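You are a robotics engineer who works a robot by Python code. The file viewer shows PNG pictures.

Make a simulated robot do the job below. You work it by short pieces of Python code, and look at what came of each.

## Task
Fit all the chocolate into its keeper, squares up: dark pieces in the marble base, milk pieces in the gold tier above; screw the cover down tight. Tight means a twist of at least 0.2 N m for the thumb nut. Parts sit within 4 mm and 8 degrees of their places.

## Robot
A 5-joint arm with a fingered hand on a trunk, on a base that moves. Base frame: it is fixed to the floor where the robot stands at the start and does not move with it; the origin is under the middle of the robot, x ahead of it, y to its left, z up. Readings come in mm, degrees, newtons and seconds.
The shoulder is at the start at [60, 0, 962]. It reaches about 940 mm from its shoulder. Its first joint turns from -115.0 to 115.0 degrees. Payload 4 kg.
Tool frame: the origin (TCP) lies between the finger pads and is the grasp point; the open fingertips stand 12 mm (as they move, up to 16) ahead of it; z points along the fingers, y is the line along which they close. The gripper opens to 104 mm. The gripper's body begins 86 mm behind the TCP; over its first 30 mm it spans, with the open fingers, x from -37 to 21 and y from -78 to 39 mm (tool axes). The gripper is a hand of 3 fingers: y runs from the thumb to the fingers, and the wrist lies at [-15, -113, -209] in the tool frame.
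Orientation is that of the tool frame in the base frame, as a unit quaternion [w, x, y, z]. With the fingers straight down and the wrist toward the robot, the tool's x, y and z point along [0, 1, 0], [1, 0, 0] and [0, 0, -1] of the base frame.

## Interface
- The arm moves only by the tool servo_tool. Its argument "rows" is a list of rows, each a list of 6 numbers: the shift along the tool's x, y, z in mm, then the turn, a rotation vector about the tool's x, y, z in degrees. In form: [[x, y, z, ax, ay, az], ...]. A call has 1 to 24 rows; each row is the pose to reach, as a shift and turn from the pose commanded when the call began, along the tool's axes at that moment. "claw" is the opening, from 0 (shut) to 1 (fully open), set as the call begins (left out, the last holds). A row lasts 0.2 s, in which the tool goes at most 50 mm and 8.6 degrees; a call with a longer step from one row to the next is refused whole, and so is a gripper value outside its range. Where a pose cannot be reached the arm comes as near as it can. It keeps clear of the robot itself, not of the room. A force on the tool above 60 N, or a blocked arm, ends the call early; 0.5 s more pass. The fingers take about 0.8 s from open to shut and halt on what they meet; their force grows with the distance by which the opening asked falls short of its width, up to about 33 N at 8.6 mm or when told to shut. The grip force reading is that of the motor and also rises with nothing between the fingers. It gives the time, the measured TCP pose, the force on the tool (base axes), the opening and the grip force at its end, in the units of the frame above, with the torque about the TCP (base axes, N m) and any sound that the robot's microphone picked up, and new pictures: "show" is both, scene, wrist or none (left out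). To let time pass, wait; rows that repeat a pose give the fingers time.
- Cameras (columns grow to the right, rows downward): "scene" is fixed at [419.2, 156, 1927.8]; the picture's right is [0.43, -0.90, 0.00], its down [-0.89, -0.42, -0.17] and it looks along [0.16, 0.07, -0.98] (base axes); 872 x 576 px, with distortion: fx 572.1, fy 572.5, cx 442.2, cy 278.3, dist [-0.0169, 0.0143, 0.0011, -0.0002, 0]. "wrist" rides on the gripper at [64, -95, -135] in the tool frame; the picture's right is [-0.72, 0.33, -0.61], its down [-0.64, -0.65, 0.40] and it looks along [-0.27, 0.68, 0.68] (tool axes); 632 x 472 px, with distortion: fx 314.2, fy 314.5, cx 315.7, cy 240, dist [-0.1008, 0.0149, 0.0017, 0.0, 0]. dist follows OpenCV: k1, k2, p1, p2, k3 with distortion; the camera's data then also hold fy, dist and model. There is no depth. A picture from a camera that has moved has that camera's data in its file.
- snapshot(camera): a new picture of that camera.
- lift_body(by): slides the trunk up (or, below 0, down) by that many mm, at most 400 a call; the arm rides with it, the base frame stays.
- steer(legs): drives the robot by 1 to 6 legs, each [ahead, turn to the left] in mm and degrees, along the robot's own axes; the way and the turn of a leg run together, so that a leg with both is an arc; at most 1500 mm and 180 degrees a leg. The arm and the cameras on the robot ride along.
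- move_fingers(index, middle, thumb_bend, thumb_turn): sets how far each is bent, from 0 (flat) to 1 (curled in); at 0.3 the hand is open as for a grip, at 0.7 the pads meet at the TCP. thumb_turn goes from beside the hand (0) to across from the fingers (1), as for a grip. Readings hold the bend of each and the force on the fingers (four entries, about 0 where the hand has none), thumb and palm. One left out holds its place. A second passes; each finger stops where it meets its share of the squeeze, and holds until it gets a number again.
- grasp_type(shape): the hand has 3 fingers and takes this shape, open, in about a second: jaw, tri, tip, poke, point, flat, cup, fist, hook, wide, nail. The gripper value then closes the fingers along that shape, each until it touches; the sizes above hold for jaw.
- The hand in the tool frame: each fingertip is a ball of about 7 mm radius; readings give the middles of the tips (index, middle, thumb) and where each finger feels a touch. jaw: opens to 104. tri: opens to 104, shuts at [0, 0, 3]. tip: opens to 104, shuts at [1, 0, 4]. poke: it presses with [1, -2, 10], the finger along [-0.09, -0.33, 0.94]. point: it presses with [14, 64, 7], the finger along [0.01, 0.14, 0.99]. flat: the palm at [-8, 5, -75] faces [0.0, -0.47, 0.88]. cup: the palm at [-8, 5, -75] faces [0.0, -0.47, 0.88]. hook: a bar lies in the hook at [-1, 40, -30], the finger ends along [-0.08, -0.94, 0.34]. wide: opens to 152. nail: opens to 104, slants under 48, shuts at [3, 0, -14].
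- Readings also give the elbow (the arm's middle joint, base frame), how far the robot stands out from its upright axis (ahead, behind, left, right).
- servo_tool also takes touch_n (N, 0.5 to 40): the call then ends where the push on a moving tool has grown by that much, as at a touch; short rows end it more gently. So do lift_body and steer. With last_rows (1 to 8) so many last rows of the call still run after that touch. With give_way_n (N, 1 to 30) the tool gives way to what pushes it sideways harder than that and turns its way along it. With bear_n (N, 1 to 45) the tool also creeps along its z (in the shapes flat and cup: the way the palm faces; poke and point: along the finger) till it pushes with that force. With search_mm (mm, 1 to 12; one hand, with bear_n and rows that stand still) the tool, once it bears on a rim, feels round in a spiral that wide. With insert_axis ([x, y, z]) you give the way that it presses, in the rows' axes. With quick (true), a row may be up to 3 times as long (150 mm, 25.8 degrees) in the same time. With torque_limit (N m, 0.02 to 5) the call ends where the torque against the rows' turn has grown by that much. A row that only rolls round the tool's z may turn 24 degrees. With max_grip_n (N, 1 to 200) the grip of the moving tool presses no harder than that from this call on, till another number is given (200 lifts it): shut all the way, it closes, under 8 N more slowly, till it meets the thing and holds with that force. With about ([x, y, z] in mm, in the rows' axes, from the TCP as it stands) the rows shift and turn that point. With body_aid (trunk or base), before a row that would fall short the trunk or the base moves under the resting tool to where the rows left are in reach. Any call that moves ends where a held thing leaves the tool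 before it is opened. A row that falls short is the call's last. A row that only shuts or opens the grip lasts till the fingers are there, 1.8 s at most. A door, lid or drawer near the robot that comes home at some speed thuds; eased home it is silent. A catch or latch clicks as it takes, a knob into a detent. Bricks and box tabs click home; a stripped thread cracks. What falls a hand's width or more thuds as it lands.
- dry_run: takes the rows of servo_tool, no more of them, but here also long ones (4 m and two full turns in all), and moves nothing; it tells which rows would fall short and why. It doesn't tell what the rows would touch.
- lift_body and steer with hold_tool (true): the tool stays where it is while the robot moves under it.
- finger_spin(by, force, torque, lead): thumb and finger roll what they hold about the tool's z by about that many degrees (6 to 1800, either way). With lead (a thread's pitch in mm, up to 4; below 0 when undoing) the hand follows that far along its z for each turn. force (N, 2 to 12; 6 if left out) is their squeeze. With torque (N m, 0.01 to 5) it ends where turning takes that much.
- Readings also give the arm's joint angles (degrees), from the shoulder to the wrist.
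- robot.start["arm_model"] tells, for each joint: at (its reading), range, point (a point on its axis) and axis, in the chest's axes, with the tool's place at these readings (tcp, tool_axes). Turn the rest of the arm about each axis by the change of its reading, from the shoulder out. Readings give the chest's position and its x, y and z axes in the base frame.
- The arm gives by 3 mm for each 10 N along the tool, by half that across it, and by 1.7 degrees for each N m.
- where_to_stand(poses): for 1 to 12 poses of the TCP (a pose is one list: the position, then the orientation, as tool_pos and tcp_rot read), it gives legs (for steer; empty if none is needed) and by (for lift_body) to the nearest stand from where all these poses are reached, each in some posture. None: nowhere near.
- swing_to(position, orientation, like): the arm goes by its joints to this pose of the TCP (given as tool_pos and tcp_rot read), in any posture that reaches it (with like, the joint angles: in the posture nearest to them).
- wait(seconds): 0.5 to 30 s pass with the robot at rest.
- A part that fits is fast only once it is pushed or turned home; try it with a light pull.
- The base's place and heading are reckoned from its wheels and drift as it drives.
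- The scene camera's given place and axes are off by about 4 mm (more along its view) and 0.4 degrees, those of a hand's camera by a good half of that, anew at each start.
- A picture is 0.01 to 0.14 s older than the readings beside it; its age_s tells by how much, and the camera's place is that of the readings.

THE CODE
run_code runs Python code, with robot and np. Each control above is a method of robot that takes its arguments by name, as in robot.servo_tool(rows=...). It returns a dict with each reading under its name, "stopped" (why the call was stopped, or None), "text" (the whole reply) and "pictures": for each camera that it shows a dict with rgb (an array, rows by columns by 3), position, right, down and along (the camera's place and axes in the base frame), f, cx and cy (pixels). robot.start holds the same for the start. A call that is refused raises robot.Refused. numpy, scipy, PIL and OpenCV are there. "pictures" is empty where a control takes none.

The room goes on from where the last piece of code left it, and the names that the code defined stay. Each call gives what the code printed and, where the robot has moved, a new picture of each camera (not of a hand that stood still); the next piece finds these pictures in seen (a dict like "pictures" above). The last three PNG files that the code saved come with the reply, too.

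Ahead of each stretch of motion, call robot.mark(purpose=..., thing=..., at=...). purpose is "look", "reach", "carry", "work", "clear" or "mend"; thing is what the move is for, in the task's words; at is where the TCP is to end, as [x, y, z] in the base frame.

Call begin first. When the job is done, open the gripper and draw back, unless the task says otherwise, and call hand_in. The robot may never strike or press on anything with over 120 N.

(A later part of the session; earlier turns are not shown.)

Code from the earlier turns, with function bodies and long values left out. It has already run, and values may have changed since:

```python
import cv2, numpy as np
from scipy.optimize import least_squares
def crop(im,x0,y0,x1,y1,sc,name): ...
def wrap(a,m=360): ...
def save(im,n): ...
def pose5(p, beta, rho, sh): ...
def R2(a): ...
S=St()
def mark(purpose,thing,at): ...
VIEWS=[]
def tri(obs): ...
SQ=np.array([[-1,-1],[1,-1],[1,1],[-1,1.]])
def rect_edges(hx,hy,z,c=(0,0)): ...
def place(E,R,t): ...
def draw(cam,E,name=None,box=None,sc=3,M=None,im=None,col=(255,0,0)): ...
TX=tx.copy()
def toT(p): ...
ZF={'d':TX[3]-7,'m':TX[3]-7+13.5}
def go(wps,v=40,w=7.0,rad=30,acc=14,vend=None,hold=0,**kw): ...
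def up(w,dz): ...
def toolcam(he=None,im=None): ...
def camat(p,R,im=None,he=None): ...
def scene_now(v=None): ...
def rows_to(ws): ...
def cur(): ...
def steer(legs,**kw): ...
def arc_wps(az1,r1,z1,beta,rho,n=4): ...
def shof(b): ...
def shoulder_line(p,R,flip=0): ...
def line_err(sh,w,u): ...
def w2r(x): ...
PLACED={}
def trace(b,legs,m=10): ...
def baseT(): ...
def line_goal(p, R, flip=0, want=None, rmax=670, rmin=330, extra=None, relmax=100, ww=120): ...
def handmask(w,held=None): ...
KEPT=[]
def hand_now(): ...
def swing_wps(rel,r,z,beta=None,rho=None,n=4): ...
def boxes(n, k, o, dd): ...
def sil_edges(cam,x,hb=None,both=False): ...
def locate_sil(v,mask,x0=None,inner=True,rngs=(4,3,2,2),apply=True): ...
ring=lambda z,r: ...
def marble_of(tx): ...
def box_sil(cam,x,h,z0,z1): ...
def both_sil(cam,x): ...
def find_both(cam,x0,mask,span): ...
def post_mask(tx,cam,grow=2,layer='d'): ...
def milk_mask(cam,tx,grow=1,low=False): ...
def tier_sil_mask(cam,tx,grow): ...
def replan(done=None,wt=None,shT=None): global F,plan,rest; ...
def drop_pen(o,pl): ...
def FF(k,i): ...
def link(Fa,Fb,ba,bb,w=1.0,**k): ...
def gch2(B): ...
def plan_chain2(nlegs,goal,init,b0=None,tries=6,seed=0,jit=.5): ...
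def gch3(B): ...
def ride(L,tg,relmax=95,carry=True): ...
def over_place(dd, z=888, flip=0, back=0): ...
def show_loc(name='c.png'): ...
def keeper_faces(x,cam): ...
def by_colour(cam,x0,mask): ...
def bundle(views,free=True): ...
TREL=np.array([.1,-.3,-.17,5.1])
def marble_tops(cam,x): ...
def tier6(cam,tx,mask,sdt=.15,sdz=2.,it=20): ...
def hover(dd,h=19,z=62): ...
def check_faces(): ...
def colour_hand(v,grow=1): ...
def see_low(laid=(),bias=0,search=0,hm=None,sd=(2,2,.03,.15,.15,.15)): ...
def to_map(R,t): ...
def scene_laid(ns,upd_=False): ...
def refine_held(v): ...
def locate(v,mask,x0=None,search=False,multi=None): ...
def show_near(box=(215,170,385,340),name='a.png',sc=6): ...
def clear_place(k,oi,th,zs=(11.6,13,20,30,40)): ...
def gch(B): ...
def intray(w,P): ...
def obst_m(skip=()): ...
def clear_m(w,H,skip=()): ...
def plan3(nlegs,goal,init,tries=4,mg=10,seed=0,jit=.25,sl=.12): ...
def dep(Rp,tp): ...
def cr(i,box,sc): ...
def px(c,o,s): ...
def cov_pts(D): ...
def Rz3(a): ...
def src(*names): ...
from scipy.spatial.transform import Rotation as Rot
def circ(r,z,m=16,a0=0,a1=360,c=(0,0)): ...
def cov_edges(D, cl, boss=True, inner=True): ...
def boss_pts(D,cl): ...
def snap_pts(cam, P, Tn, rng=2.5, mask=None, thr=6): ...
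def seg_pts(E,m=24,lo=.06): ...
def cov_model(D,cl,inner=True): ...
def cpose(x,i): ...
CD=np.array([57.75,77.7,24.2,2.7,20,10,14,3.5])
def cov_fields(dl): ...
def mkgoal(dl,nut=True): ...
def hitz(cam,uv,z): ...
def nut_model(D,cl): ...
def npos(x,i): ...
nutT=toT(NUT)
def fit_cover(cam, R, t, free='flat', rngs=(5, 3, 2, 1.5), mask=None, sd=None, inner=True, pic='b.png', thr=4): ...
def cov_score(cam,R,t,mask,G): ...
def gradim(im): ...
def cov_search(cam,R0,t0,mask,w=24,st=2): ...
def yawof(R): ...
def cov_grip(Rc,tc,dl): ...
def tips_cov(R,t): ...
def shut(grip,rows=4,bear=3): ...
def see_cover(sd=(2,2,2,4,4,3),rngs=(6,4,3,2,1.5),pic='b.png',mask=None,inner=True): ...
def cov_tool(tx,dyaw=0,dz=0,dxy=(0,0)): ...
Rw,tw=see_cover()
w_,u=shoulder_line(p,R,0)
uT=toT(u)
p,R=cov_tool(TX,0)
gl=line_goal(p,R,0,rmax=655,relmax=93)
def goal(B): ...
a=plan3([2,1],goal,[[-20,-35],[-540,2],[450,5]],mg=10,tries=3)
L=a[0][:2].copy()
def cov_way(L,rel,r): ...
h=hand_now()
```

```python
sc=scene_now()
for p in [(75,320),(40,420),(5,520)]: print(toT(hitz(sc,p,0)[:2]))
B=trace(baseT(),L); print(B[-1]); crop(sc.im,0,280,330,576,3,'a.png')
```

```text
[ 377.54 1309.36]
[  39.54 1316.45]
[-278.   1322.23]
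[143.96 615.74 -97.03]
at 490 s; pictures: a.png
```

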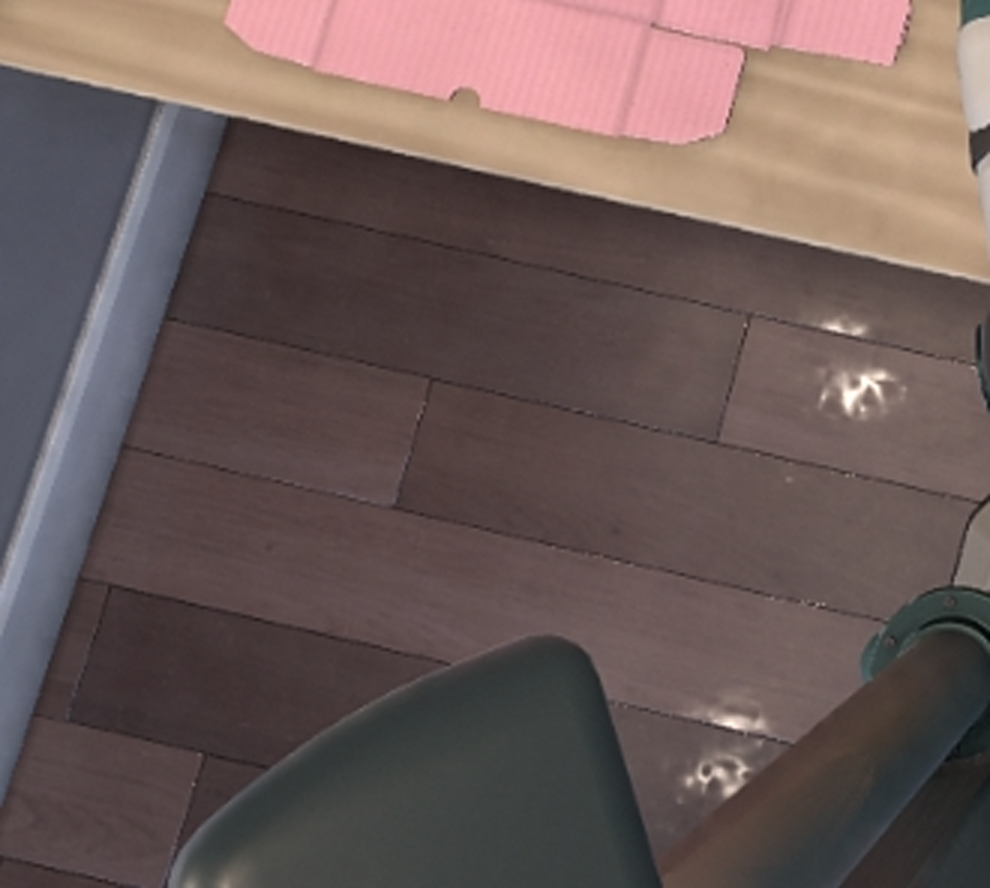

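```python
go(swing_wps(78,720,S.p[2],n=2),v=35,acc=9); steer(L); print(baseT(),S.r['stopped']); Rw,tw=see_cover()
p,R=cov_tool(TX,0); w_,u=shoulder_line(p,R,0); wT=toT(w_[:2]); uT=toT(u); print(np.degrees(np.arctan2(uT[1],uT[0])),line_err(shof(baseT()),wT,uT))
```

```text
t 491.9 p [693.4, 445.7, 909.5] az 31.6 b 45.7 rho 41.5 oop -0.12 F [-1.1, 0.0, -0.7] w 21.5 ff 14.0 stop None base [57.1, 85.6, -43.8] ch [54.8, 80.9, 1041.4]
t 496.7 p [664.8, 573.1, 909.2] az -2.3 b 45.5 rho 41.5 oop 0.05 F [0.1, -0.7, -2.8] w 21.4 ff 13.7 stop None base [-66.5, 620.4, -77.5] ch [-68.0, 625.8, 1042.3]
[138.38 625.94 -95.65] None
  cover fit [ 0.1  -0.07 -0.07  0.07 -0.17 -0.53] n 132 med 0.22 sd [0.05 0.06 0.11 0.09 0.11 0.07]
  tips [  3.63 -17.14   9.07  -5.54  18.4    9.46] lean [ 0.69 -0.38] [11.5, 11.8] 21.4 [0.1, -0.7, -2.8]
-42.0576234320543 (np.float64(-0.8593644925885541), np.float64(650.8631546452468))
at 497 s; pictures: scene, wrist, b.png
```

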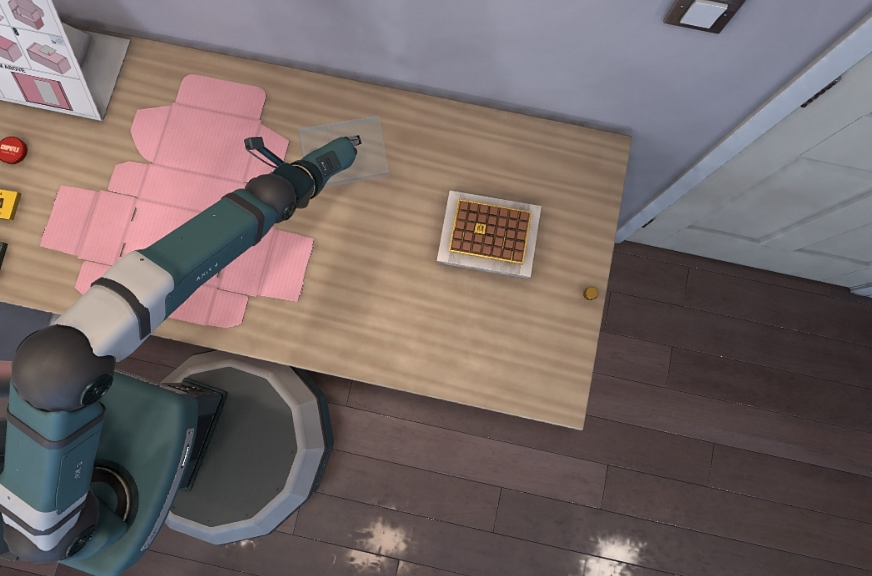

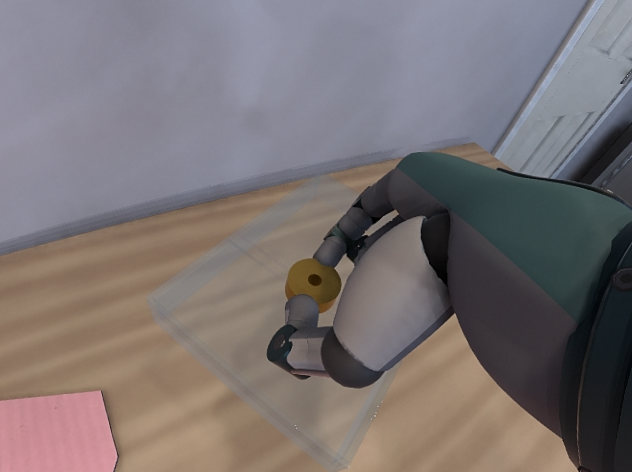

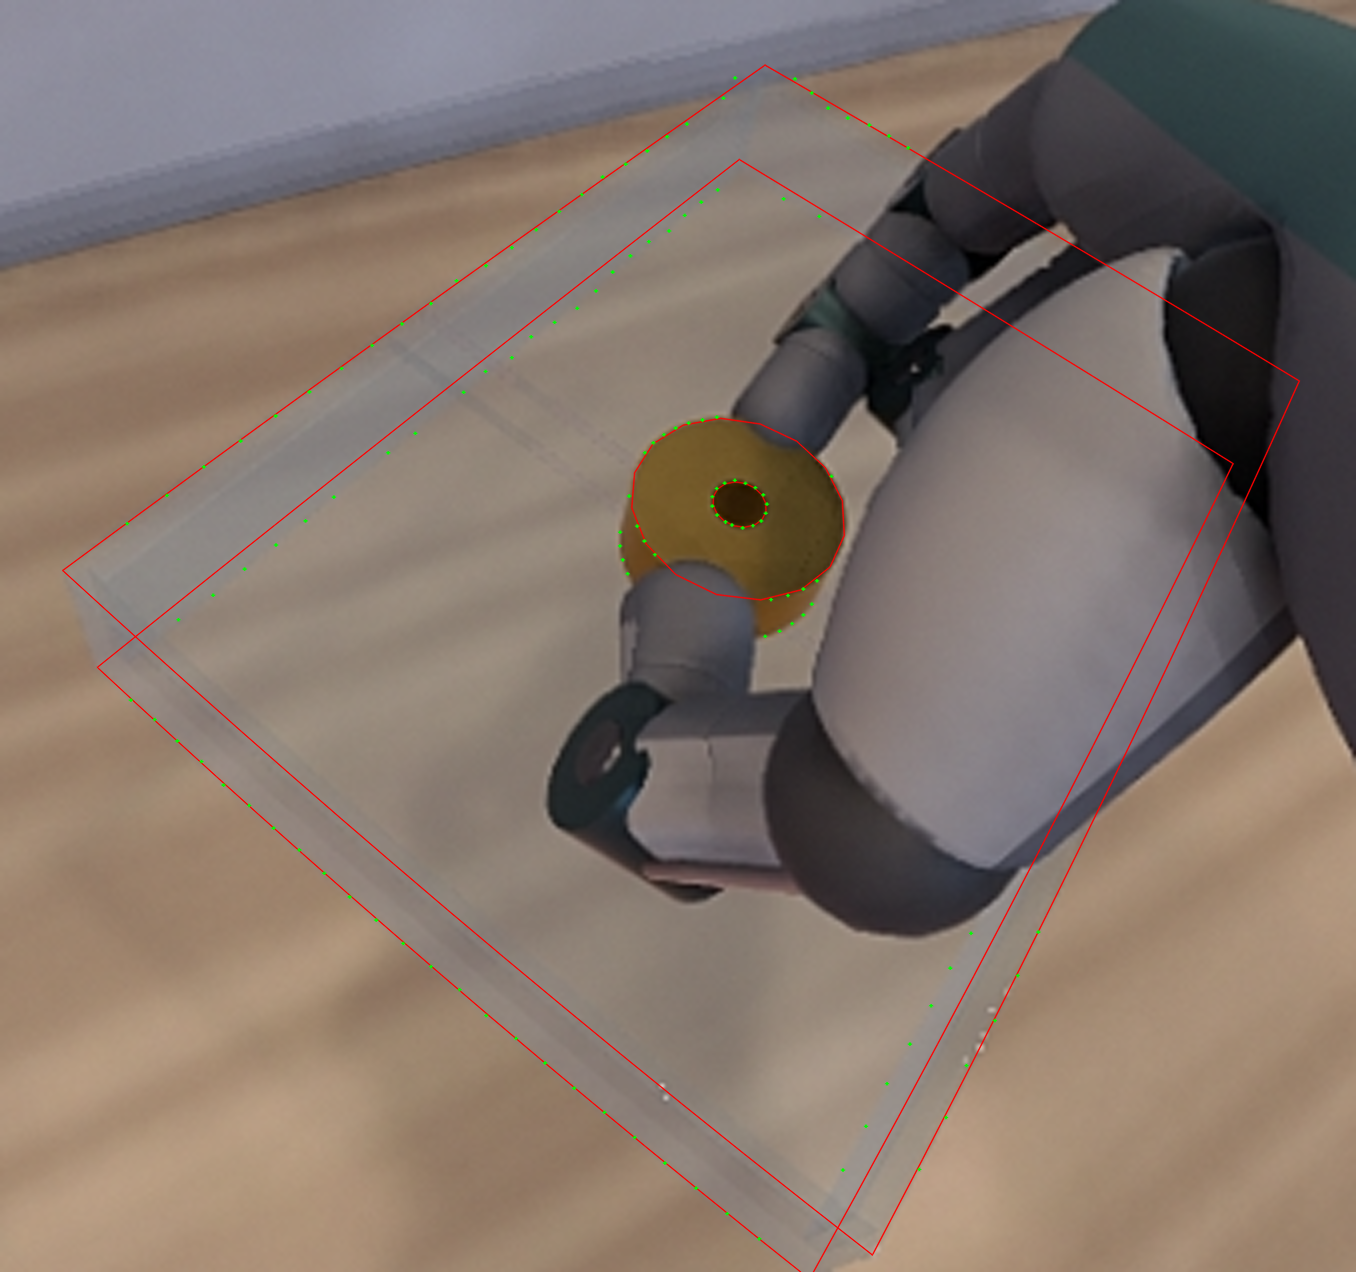

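```python
def cov_state(tx,p=None,R=None):
    # hole (at the plate's underside) in the tray's axes, from the post; skirt's height over the rim; turns
    p=S.p if p is None else p; R=S.R if R is None else R; Q=Rz3(tx[2]).T; Rw=Q@R@S.Rc; t=Q@(p+R@(S.tc+S.Rc@[0,0,21.5])-np.r_[tx[:2],tx[3]])-[0,20,21.5]
    return t,np.degrees(Rot.from_matrix(Rw).as_rotvec())
def cov_aim(tx,dz,dxy=(0,0),dyaw=0,wy=3.):
    def res(x):
        R=pose5(x[:3],x[3],x[4],S.sh)[0]; t,a=cov_state(tx,x[:3],R); return np.r_[(t-np.r_[dxy,dz])*10,a[:2],(a[2]-dyaw)*wy]
    o=least_squares(res,np.r_[cov_tool(tx,0,dz)[0],S.beta,S.rho]); return o.x,np.r_[o.fun[3:5],o.fun[5]/wy+dyaw]
S.tx=np.r_[w2r(TX[:4]),TX[4:]]; wp,tl=cov_aim(S.tx,64); print(wp,tl,cur())
dv=wp[:2]-S.sh[:2]; ws=arc_wps(np.degrees(np.arctan2(dv[1],dv[0])),np.linalg.norm(dv),wp[2],wp[3],wp[4],3); print(robot.dry_run(rows=rows_to(ws+[up(wp,-66)]))['text'][:100])
mark('carry','cover',up(wp,-64)); go(ws,v=40,acc=9)
Rw,tw=see_cover(pic='b.png')
```

```text
[693.88 264.02 908.83  45.74  39.63] [-0.44  0.44 -0.07] [664.8  573.1  909.2   45.55  41.52]
every row is in reach
fingertips at the last pose, as now bent (base frame): [[701.0, 247.0, 857.0],
t 499.9 p [695.9, 264.4, 909.2] az -24.4 b 46.0 rho 40.0 oop -0.11 F [-0.7, 0.5, -1.9] w 19.5 ff 14.1 stop None base [-66.4, 620.2, -77.5] ch [-68.1, 625.8, 1042.3]
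  cover fit [-0.11  0.11 -0.62  0.61 -0.27  1.63] n 126 med 0.16 sd [0.04 0.05 0.1  0.08 0.09 0.05]
  tips [  4.22 -16.21   8.41  -4.86  18.69   9.95] lean [ 0.09 -0.15] [11.6, 11.6] 19.5 [-0.7, 0.5, -1.9]
at 500 s; pictures: scene, wrist, b.png
```

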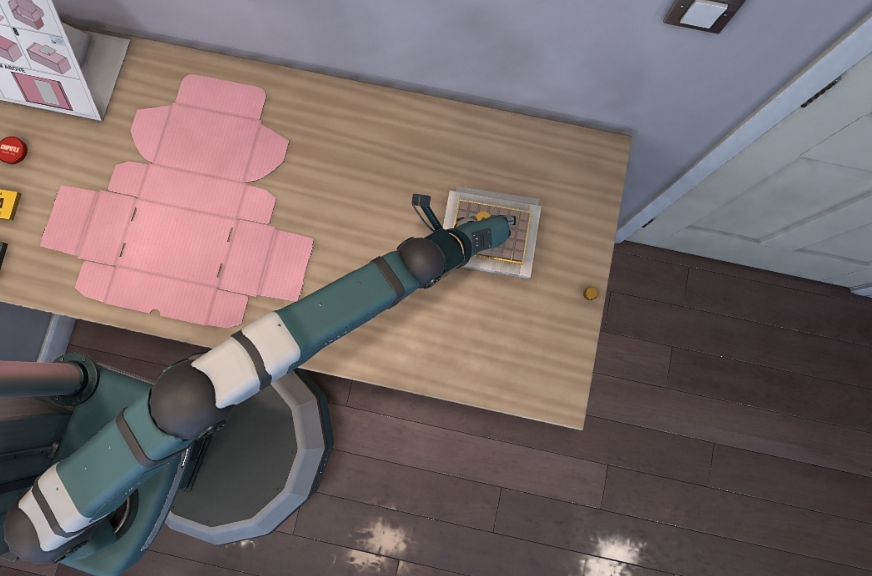

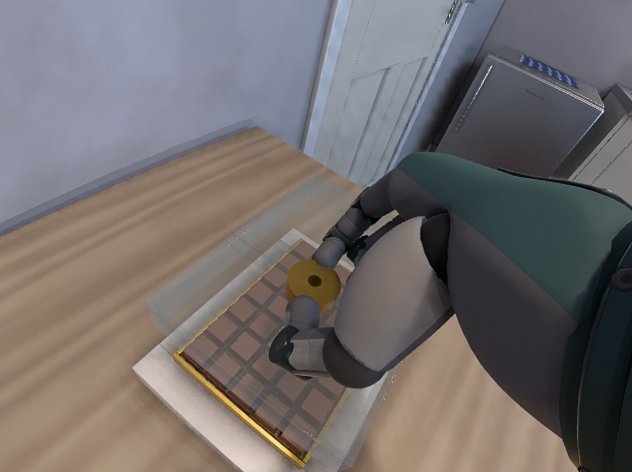

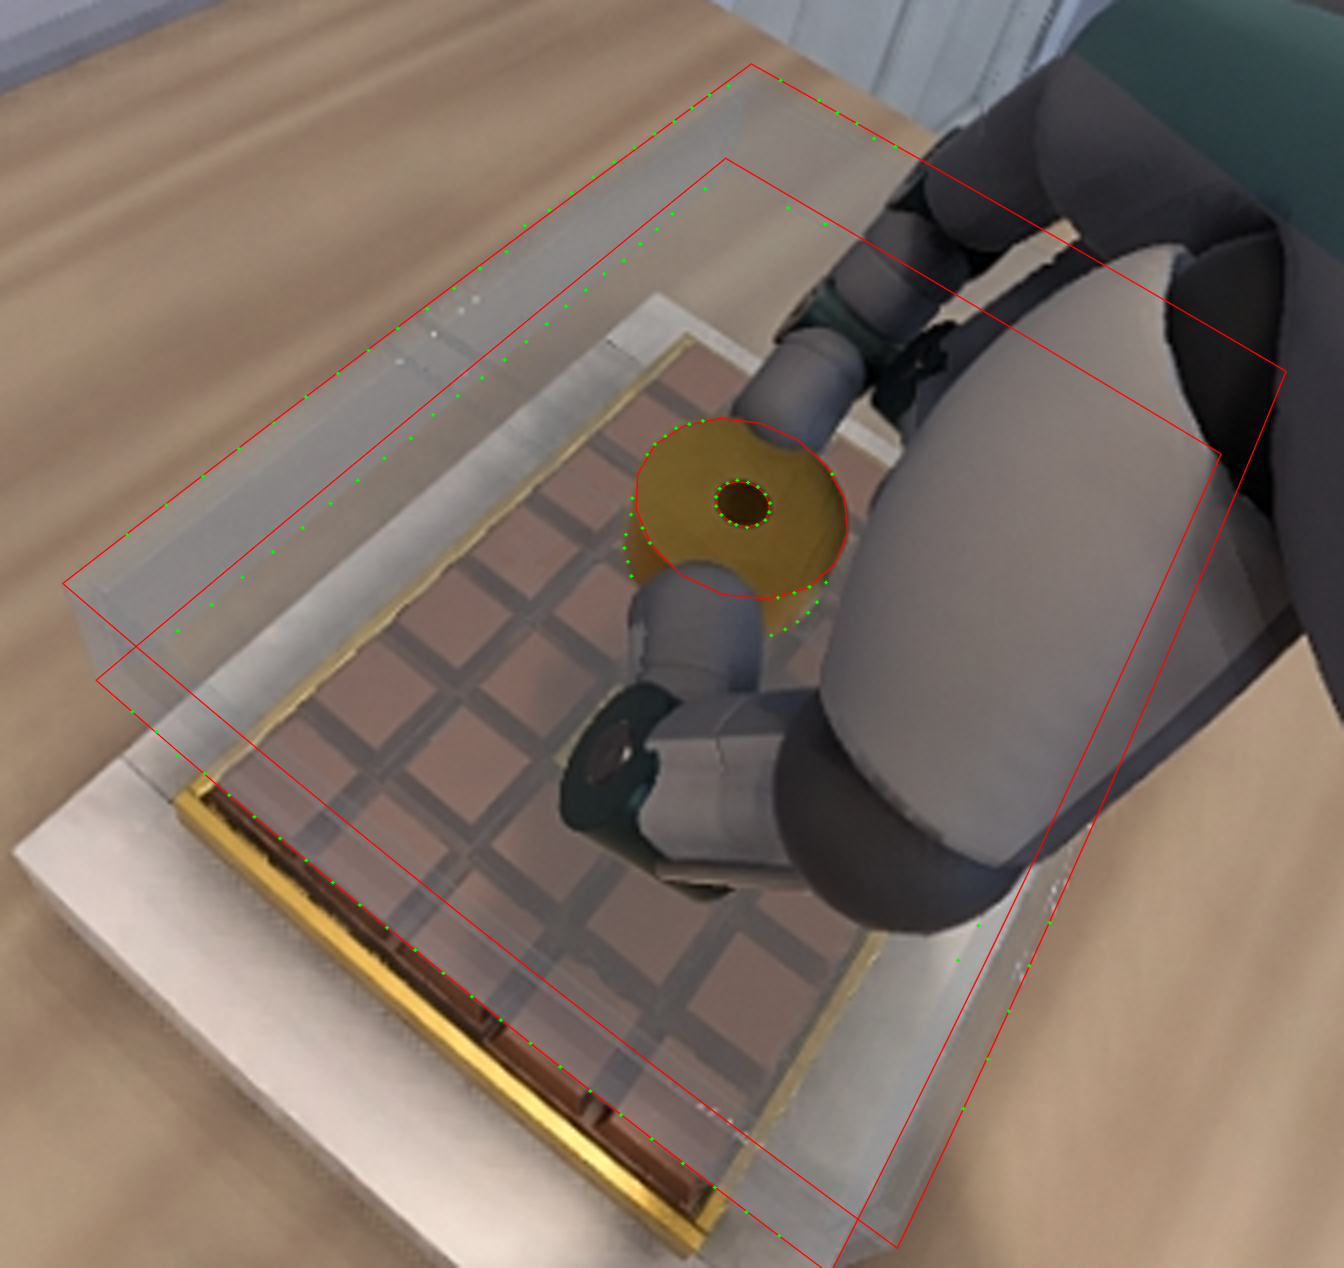

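```python
src('locate')
def boss_mask(v,grow=2):
    cam=toolcam(None,v.im); P=np.array([e[0] for e in place(circ(14+grow,CD[2]-1,24)+circ(14+grow,CD[2]+11,24),S.Rc,S.tc)]); m=np.ones(v.im.shape[:2],np.uint8)
    cv2.fillConvexPoly(m,cv2.convexHull(cam.proj(P).round().astype(np.int32)),0); return m>0
S.m=handmask(S.r['fingertips'])&boss_mask(S.v); tx,S.c2=locate(S.v,S.m,search=30); show_loc(); print(cov_state(S.tx),baseT())
```

```text
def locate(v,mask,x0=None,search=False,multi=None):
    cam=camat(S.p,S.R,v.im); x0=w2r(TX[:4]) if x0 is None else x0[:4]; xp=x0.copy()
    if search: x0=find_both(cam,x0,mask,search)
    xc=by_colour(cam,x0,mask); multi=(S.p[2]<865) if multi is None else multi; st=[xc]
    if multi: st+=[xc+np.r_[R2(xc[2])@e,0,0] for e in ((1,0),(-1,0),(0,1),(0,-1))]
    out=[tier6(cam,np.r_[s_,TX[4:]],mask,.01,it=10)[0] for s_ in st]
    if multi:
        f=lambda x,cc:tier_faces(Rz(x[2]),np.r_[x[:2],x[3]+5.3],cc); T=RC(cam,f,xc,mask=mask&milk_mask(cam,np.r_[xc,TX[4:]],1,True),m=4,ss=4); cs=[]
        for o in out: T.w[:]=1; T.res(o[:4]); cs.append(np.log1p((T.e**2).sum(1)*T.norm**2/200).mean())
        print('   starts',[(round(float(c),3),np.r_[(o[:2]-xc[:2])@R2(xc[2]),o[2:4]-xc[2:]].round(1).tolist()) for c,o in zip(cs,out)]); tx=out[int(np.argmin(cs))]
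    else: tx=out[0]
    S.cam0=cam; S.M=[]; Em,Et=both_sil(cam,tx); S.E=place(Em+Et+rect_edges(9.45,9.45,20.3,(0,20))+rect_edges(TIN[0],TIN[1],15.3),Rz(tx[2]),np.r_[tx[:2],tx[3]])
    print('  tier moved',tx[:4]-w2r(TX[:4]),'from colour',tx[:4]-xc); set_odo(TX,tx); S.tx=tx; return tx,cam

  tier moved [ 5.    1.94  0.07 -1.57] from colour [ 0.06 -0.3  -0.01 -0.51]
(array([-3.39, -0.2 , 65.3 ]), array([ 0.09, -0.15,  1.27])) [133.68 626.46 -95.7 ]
at 500 s; pictures: c.png
```

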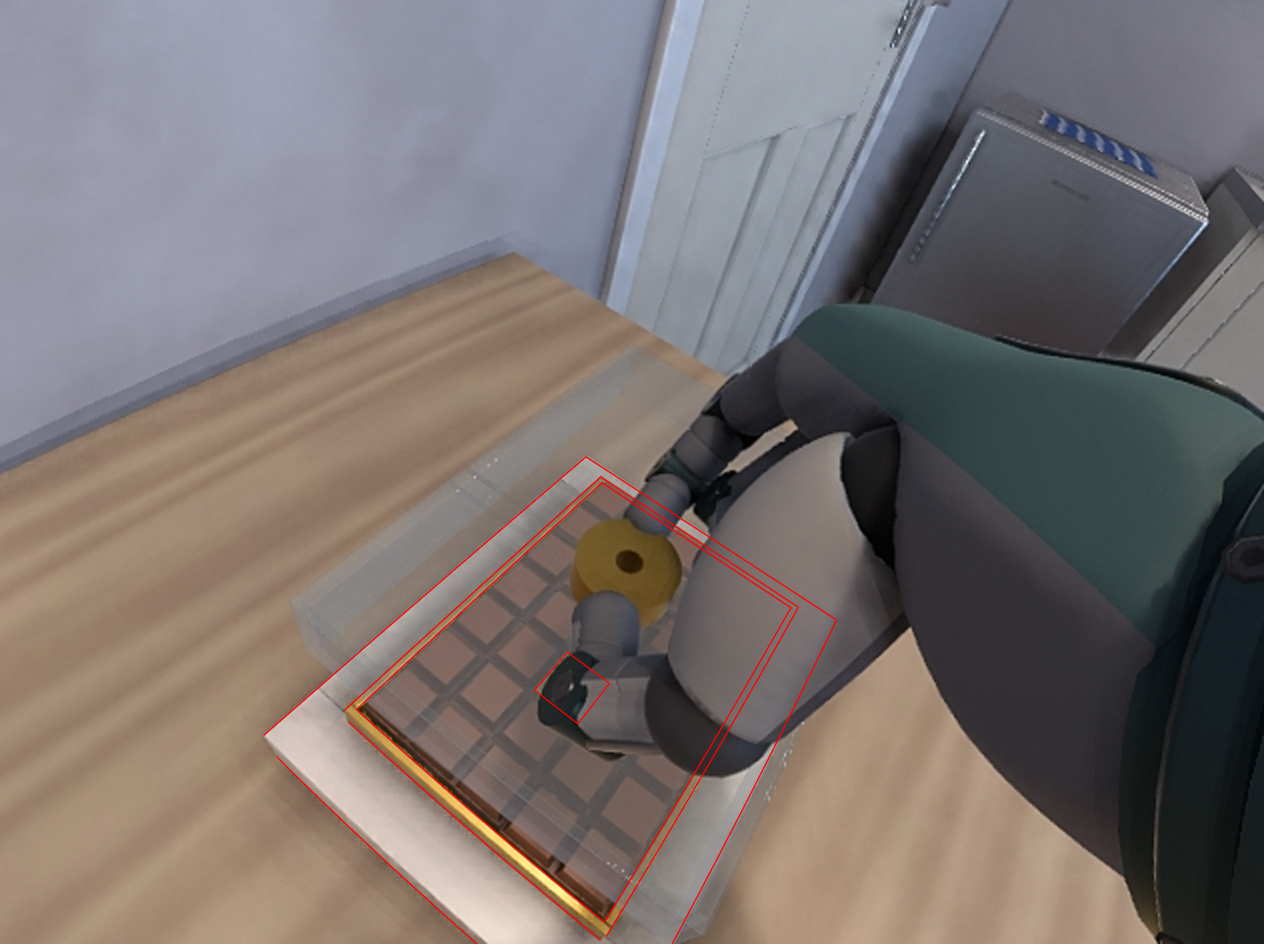

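```python
def view_at(t): return [v for v in VIEWS if v.kind=='wrist' and abs(v.rd['time_s']-t)<.06][-1]
def cam_in_tray(v,tip0,yaw):
    w=v.Rt@np.array(v.rd['fingertips'][0])+v.p; x0=np.r_[w[:2]-R2(yaw)@tip0[:2],yaw,w[2]-tip0[2]-(ZF['m']-TX[3])]; cam=camat(v.p,v.Rt,v.im); mk=handmask(v.rd['fingertips'])
    x=tier6(cam,np.r_[x0,TX[4:]],mk&milk_mask(cam,np.r_[x0,TX[4:]],1,True),.01,it=6)[0]; print((x[:4]-x0).round(2)); x[:4]=x0 if np.abs(x[:4]-x0).max()>1.5 else x[:4]
    Q=Rz3(x[2]).T; cam.R=Q@cam.R; cam.t=Q@(cam.t-np.r_[x[:2],x[3]]); return cam
def kept_in_tray(i):
    c=KEPT[i][1].copy(); Q=Rz3(TX[2]).T; c.R=Q@c.R; c.t=Q@(c.t-np.r_[TX[:2],TX[3]]); return c
rc=[cam_in_tray(view_at(439.5),np.array([3.14,-80.81,69.78]),19.9),cam_in_tray(view_at(390.9),np.array([54.98,-23.65,16.44]),18.7),kept_in_tray(20),kept_in_tray(21),kept_in_tray(22)]
ims=[]
for c in rc:
    p=c.proj(np.array([0,20,36.])).round().astype(int); print(c.t.round(0))
    ims.append(draw(c,circ(2.8,47.4,12,c=(0,20))+circ(2.8,19,12,c=(0,20))+rect_edges(9.45,9.45,20.3,(0,20)),None,(p[0]-35,p[1]-30,p[0]+25,p[1]+30),8))
ims.append(ims[0]*0); save(np.vstack([np.hstack(ims[:3]),np.hstack(ims[3:6])]),'a.png')
```

```text
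[-0.12 -0.14  0.1   0.34]
[-0.06 -0.27  0.24  0.09]
[-103.  -57.  210.]
[-67.  33. 143.]
[-87.  47. 178.]
[-81.  60. 138.]
[-81.  64. 180.]
at 500 s; pictures: a.png
```

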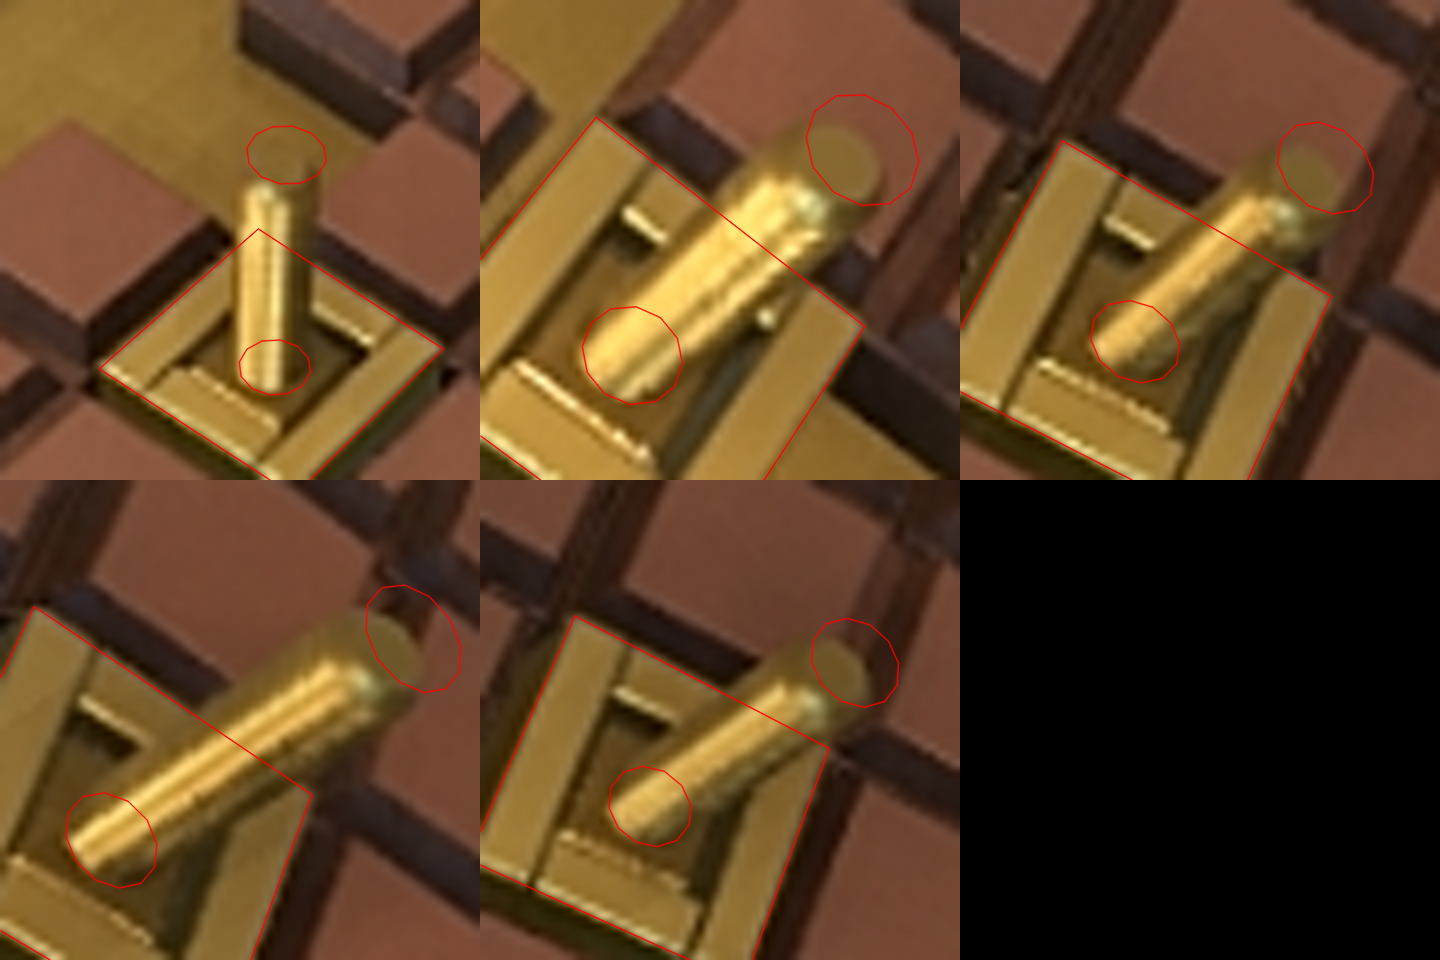

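```python
org=[c.proj(np.array([0,20,36.])).round().astype(int)-[35,30] for c in rc]
top=[(281,166),(360,162),(346,178),(390,170),(358,192)]; foot=[(270,367),(148,352),(170,340),(110,358),(168,326)]
for P in (top,foot):
    X,e=tri([(c,px(p,o_,8)) for c,p,o_ in zip(rc,P,org)]); print(X.round(2),np.round(e,2).tolist())
print(TREL)
```

```text
[-0.23 20.29 45.88] [[-0.11, 0.07], [0.1, -0.08], [0.25, 0.01], [-0.12, 0.03], [-0.08, -0.06]]
[-0.2  20.24 19.21] [[0.07, -0.21], [0.03, 0.17], [0.2, 0.06], [-0.19, 0.11], [-0.15, -0.01]]
[ 0.1  -0.3  -0.17  5.1 ]
at 500 s; pictures: none, as the robot has not moved
```

```python
ROD=np.array([-.2,.27,45.9])
wp,tl=cov_aim(S.tx,30,ROD[:2]); print(wp-cur(),tl)
go([up(wp,18),wp],v=16,acc=6,rad=10)
def look_cover():
    see_cover(sd=(1,1,1,2,2,3),rngs=(4,3,2,1.5)); S.m=handmask(S.r['fingertips'])&boss_mask(S.v); tx,S.c2=locate(S.v,S.m,multi=True); t,a=cov_state(S.tx); print('  hole from rod',(t[:2]-ROD[:2]).round(2),'skirt %.1f'%t[2],'turn',a.round(2))
    Rw=S.R@S.Rc; tw=S.p+S.R@S.tc; C=(np.c_[SQ*[55,75]-[0,20],np.zeros(4)]@Rw.T+tw-np.r_[S.tx[:2],S.tx[3]])@Rz3(S.tx[2]); print('  inner corners',C.round(1).tolist())
    draw(S.c2,S.E,'a.png',(90,150,430,472),4)
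look_cover()
```

```text
[  2.87   1.51 -35.23  -0.08   1.85] [ 1.13 -1.1   0.18]
t 501.3 p [698.1, 266.7, 874.0] az -24.2 b 45.9 rho 41.3 oop 0.06 F [0.0, 0.2, -1.7] w 19.5 ff 14.0 stop None base [-66.4, 620.2, -77.5] ch [-68.0, 625.7, 1042.3]
  cover fit [ 0.03 -0.08 -0.16 -0.05 -0.07 -0.19] n 109 med 0.17 sd [0.05 0.06 0.11 0.08 0.11 0.07]
  tips [  4.25 -16.12   8.56  -4.94  18.75  10.13] lean [ 0.86 -0.92] [11.5, 11.6] 19.5 [0.0, 0.2, -1.7]
   starts [(0.197, [-0.6, -1.3, -0.6, -0.5]), (0.227, [-0.2, -0.5, -0.5, 2.8]), (0.206, [-0.4, -1.4, -0.6, -0.5]), (0.256, [-0.4, 1.0, -0.5, -0.8]), (0.206, [-0.6, -1.3, -0.5, -0.7])]
  tier moved [-0.02 -2.23  0.03  1.84] from colour [-0.08 -1.44 -0.58 -0.46]
  hole from rod [0.51 2.95] skirt 28.0 turn [ 0.86 -0.92  0.39]
  inner corners [[-53.7, -71.8, 25.7], [56.3, -71.1, 27.5], [55.3, 78.9, 29.8], [-54.7, 78.2, 28.0]]
at 501 s; pictures: scene, wrist, b.png, a.png
```

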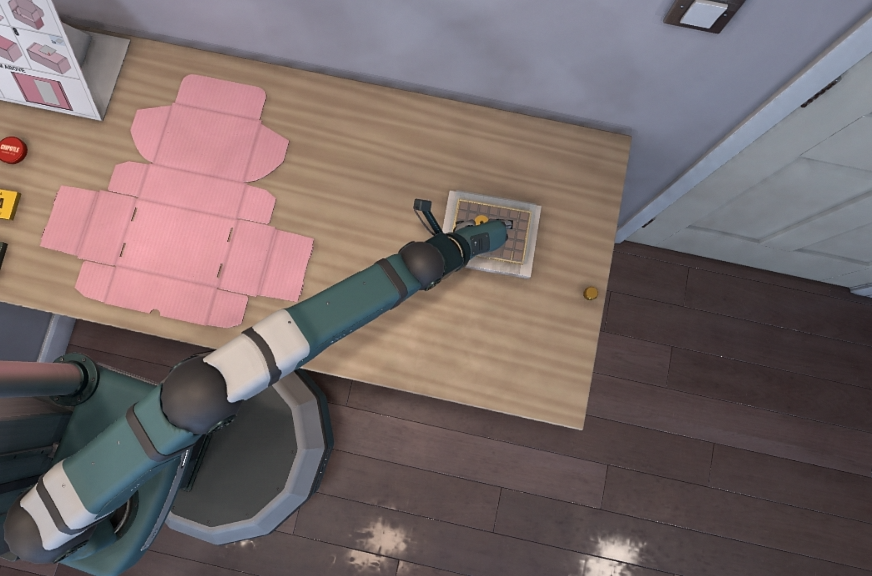

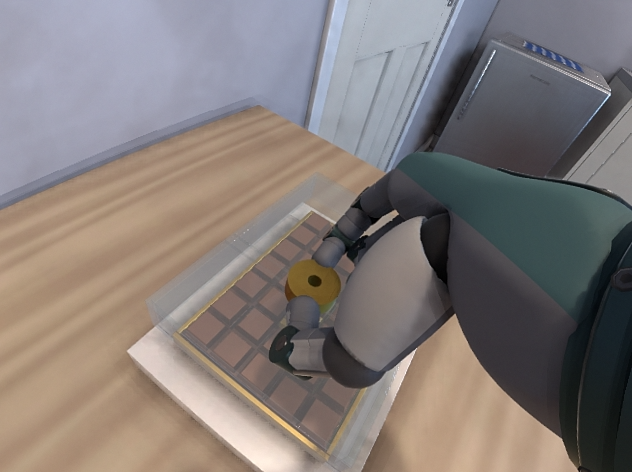

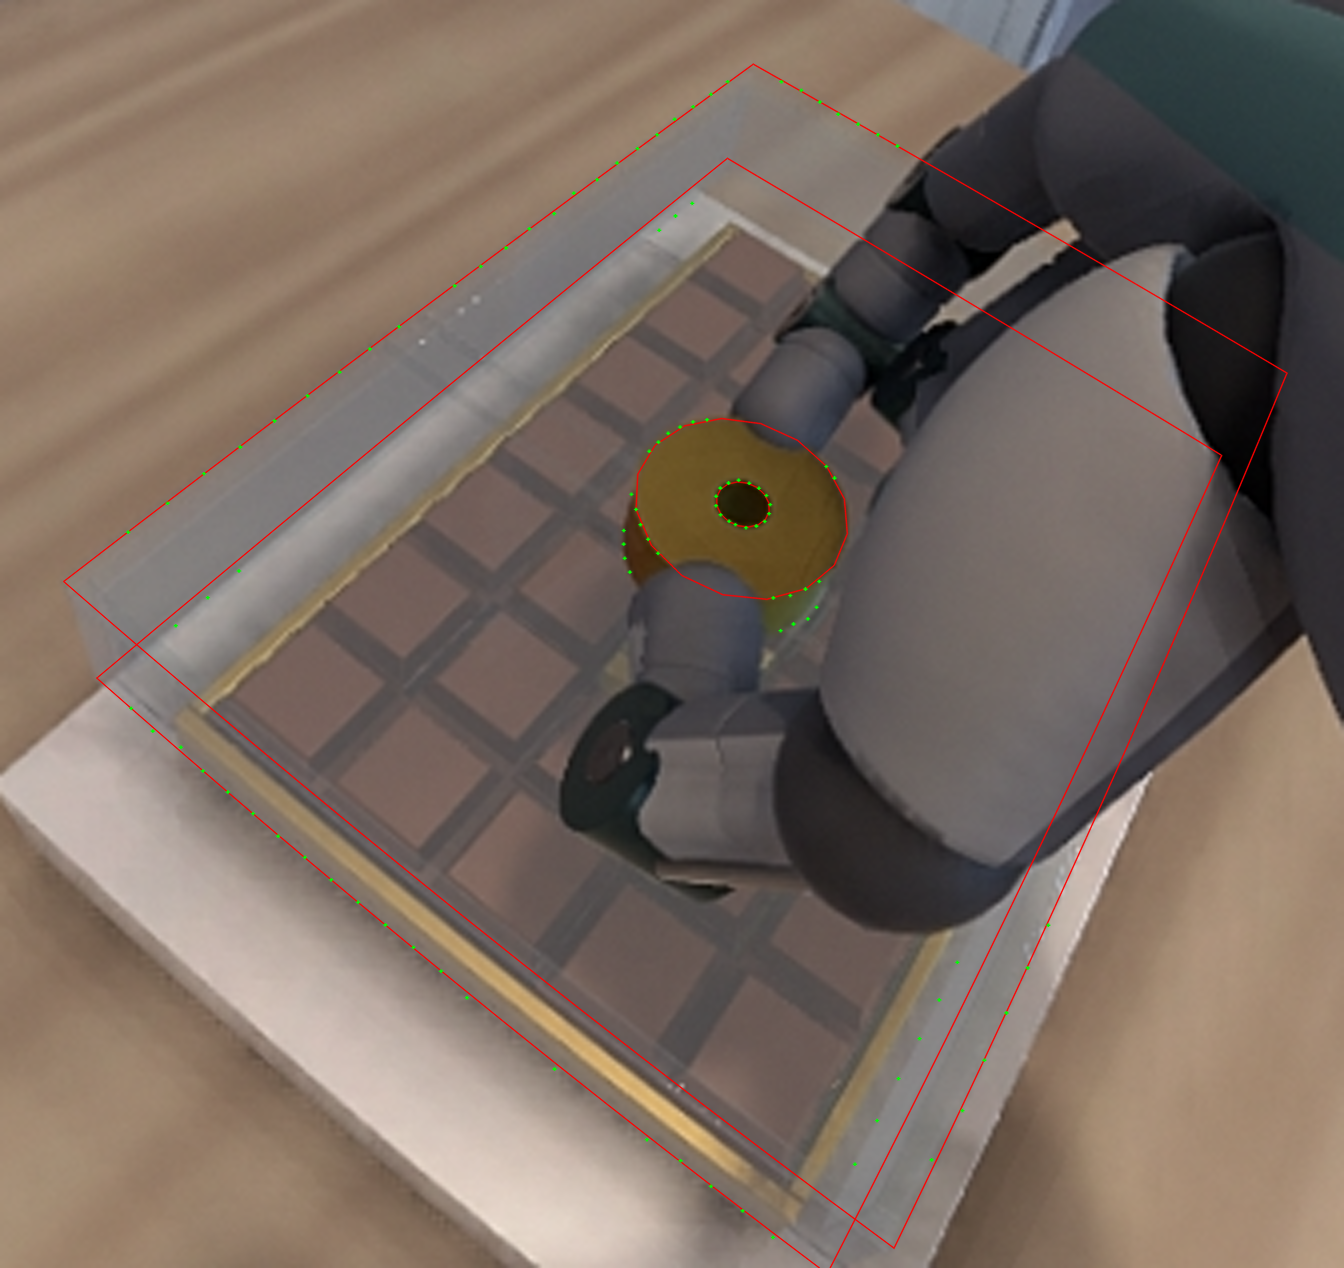

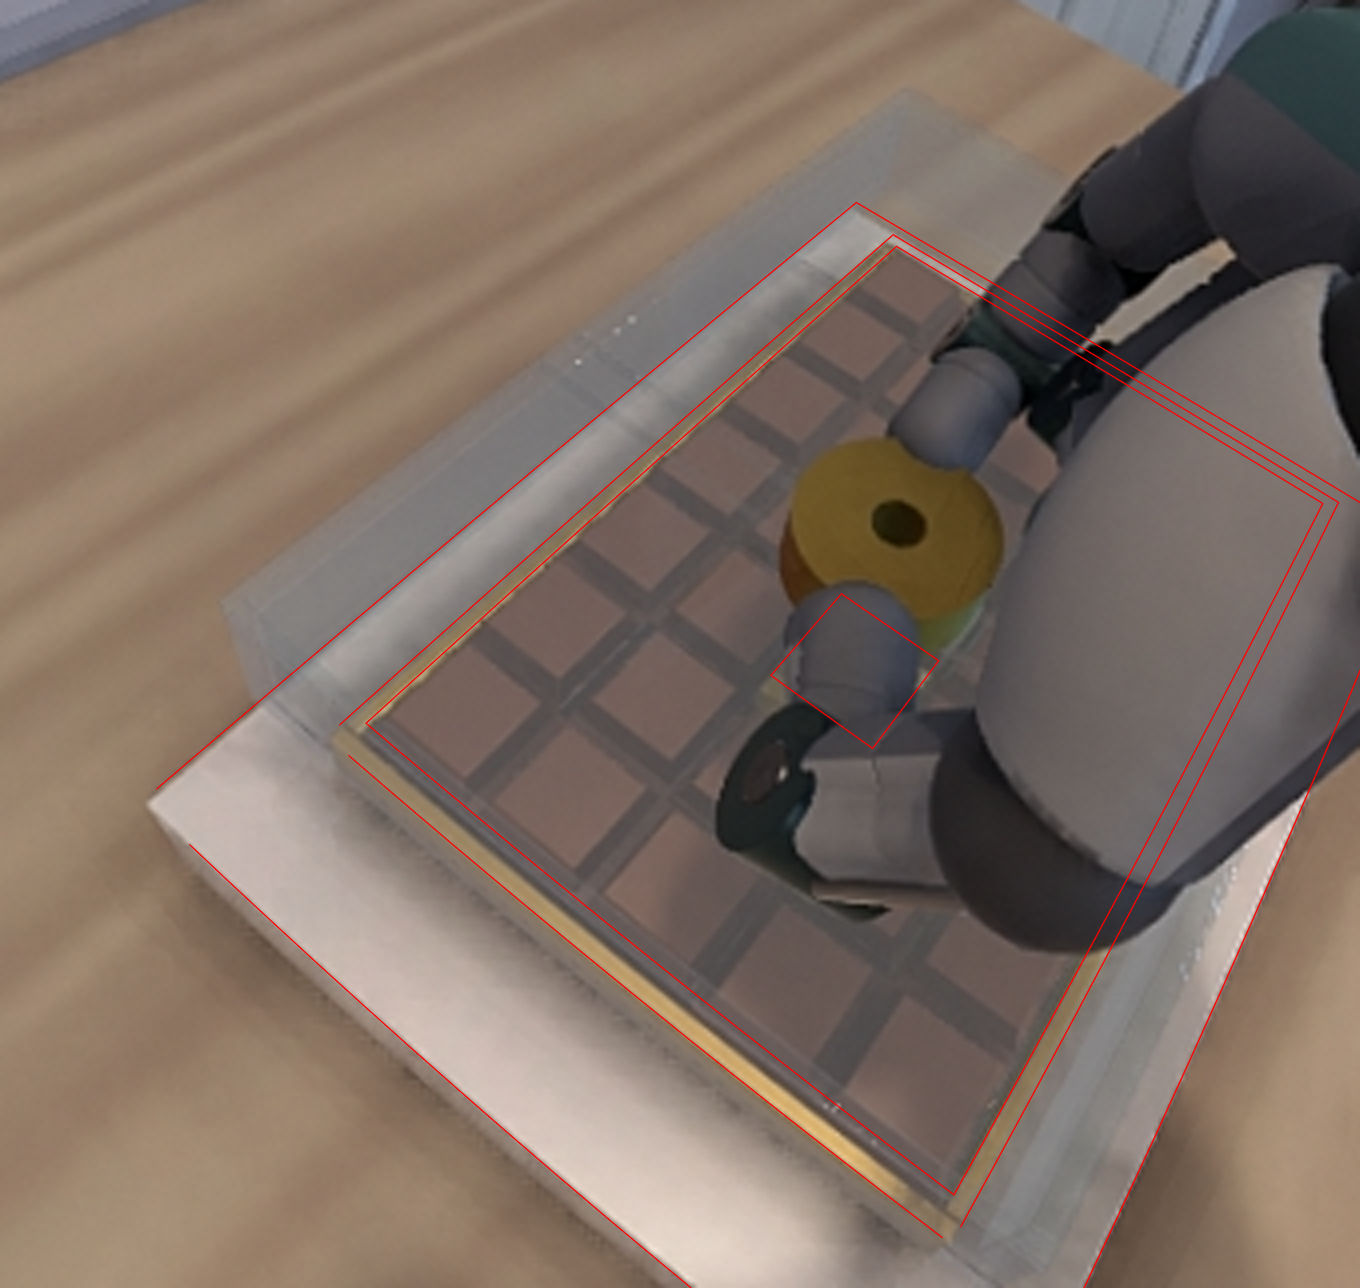

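```python
MK=[k for k in PLACED if k[0]=='m']
def cellc(k):
    K_,O_,dd_=PLACED[k]; V=np.vstack(boxes(k,K_,O_,[0,0,0])); out=[]
    for i in range(-2,3):
        for j in range(-3,4):
            q=np.array([i*20.,j*20.])
            if any((q>b.min(0)).all() and (q<b.max(0)).all() for b in boxes(k,K_,O_,[0,0,0])): out.append(q)
    return np.array(out)
CELL={k:cellc(k) for k in MK}; print({k:len(v) for k,v in CELL.items()})
def top_pts(a,h,D):
    P=[];Tn=[]; s=np.linspace(-a+1.6,a-1.6,5)
    for k,dk in zip(MK,D):
        c=CELL[k].mean(0); Rk=R2(dk[2])
        for q in CELL[k]:
            for e in ((1,0),(0,1),(-1,0),(0,-1)):
                e=np.array(e,float); t=np.array([-e[1],e[0]]); Q=(q-c+e*a+s[:,None]*t)@Rk.T+c+dk[:2]; P.append(np.c_[Q,np.full(5,h)]); Tn.append(np.tile(np.r_[Rk@t,0],(5,1)))
    return np.vstack(P),np.vstack(Tn)
def no_rod(c,hm):
    m=hm.astype(np.uint8).copy(); P=np.array([e[0] for e in circ(4,47,12,c=(0,20))+circ(4,19,12,c=(0,20))]); cv2.fillConvexPoly(m,cv2.convexHull(c.proj(P).round().astype(np.int32)),0); return m>0
cc=[rc[4],rc[2],rc[3]]; mks=[no_rod(c,handmask(KEPT[i][2]['fingertips'])) for c,i in zip(cc,(22,20,21))]
x=np.r_[7.3,21,np.array([PLACED[k][2] for k in MK]).ravel()]; nS1=sum(len(CELL[k]) for k in MK[:MK.index('mS1')])*20; isS1=np.zeros(34*20,bool); isS1[nS1:nS1+80]=True
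for rng in (2.5,2,1.5,1.2):
    P,Tn=top_pts(x[0],x[1],x[2:].reshape(-1,3)); M=[snap_pts(c,P,Tn,rng,m_,5) for c,m_ in zip(cc,mks)]
    for i in (1,2): M[i][2][isS1]=False; M[i][2][P[:,1]<-28]=False
    def res(x):
        P,_=top_pts(x[0],x[1],x[2:].reshape(-1,3)); return np.concatenate([(((c.proj(P)-q)*N).sum(1))[ok]/.2 for c,(q,N,ok) in zip(cc,M)])
    oo=least_squares(res,x,loss='soft_l1'); x=oo.x; print(x[:2].round(2),np.median(np.abs(oo.fun))*.2,len(oo.fun))
LM=top_pts(x[0],x[1],x[2:].reshape(-1,3)); XL=x.copy(); print(dict(zip(MK,x[2:].reshape(-1,3).round(2).tolist())))
def fit_tray(v,mask,x0,rngs=(4,3,2,1.5,1.2),pic='a.png',thr=3):
    cam=camat(v.p,v.Rt,v.im); P0,T0=LM; x=np.r_[x0[:4],0,0]
    def pose(x): return Rz3(x[2])@Rot.from_rotvec(np.radians([x[4],x[5],0])).as_matrix(),np.r_[x[:2],x[3]]
    for rng in rngs:
        R,t=pose(x); q,N,ok=snap_pts(cam,P0@R.T+t,T0@R.T,rng,mask,thr)
        def res(x): R,t=pose(x); return np.r_[(((cam.proj(P0@R.T+t)-q)*N).sum(1))[ok]/.25,x[4:]/.06]
        o=least_squares(res,x,loss='soft_l1' if rng>2 else 'cauchy'); x=o.x
    R,t=pose(x); Em,Et=both_sil(cam,np.r_[x[:4],TX[4:]]); print('  squares: moved',(x[:4]-x0[:4]).round(2),x[4:].round(2),'n',ok.sum(),'med %.2f'%(np.median(np.abs(o.fun))*.25))
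    if pic:
        im=draw(cam,place(Em+Et,R,t),None,(90,150,430,472),4,M=[(0,q[ok],0)]); save(im,pic)
    return np.r_[x[:4],TX[4:]]
out=[fit_tray(S.v,S.m,S.tx[:4]+np.r_[R2(S.tx[2])@e,0,0]) for e in ((0,0),(0,3),(1,1.5))]
for tx in out: print(cov_state(tx))
```

```text
{'mI': 3, 'mS2': 4, 'mZ2': 5, 'mL': 4, 'mP': 5, 'mZ1': 5, 'mT': 4, 'mS1': 4}
[ 7.48 20.72] 0.1551124792542887 1583
[ 7.49 20.72] 0.15754997085747288 1578
[ 7.48 20.72] 0.15600657809167048 1553
[ 7.48 20.71] 0.14888099371404312 1513
{'mI': [0.23, 0.13, -1.25], 'mS2': [0.33, -0.15, -0.72], 'mZ2': [-0.04, 0.41, -0.83], 'mL': [0.22, 0.43, 0.23], 'mP': [-0.11, 0.47, -0.12], 'mZ1': [-0.01, 0.64, -1.52], 'mT': [-0.11, -0.69, -0.46], 'mS1': [-0.57, -0.04, -0.22]}
  squares: moved [ 3.18 -1.37  1.16 -5.41] [ 2.59 -3.09] n 150 med 0.30
  squares: moved [ 0.46 -0.38  0.18 -0.74] [-0.12 -0.52] n 251 med 0.13
  squares: moved [-1.    0.67  0.18 -0.74] [-0.12 -0.52] n 251 med 0.13
(array([-1.67,  5.65, 33.46]), array([ 0.85, -0.93, -0.77]))
(array([ 0.08,  0.74, 28.79]), array([ 0.86, -0.92,  0.21]))
(array([ 0.08,  0.74, 28.79]), array([ 0.86, -0.92,  0.21]))
at 501 s; pictures: a.png
```

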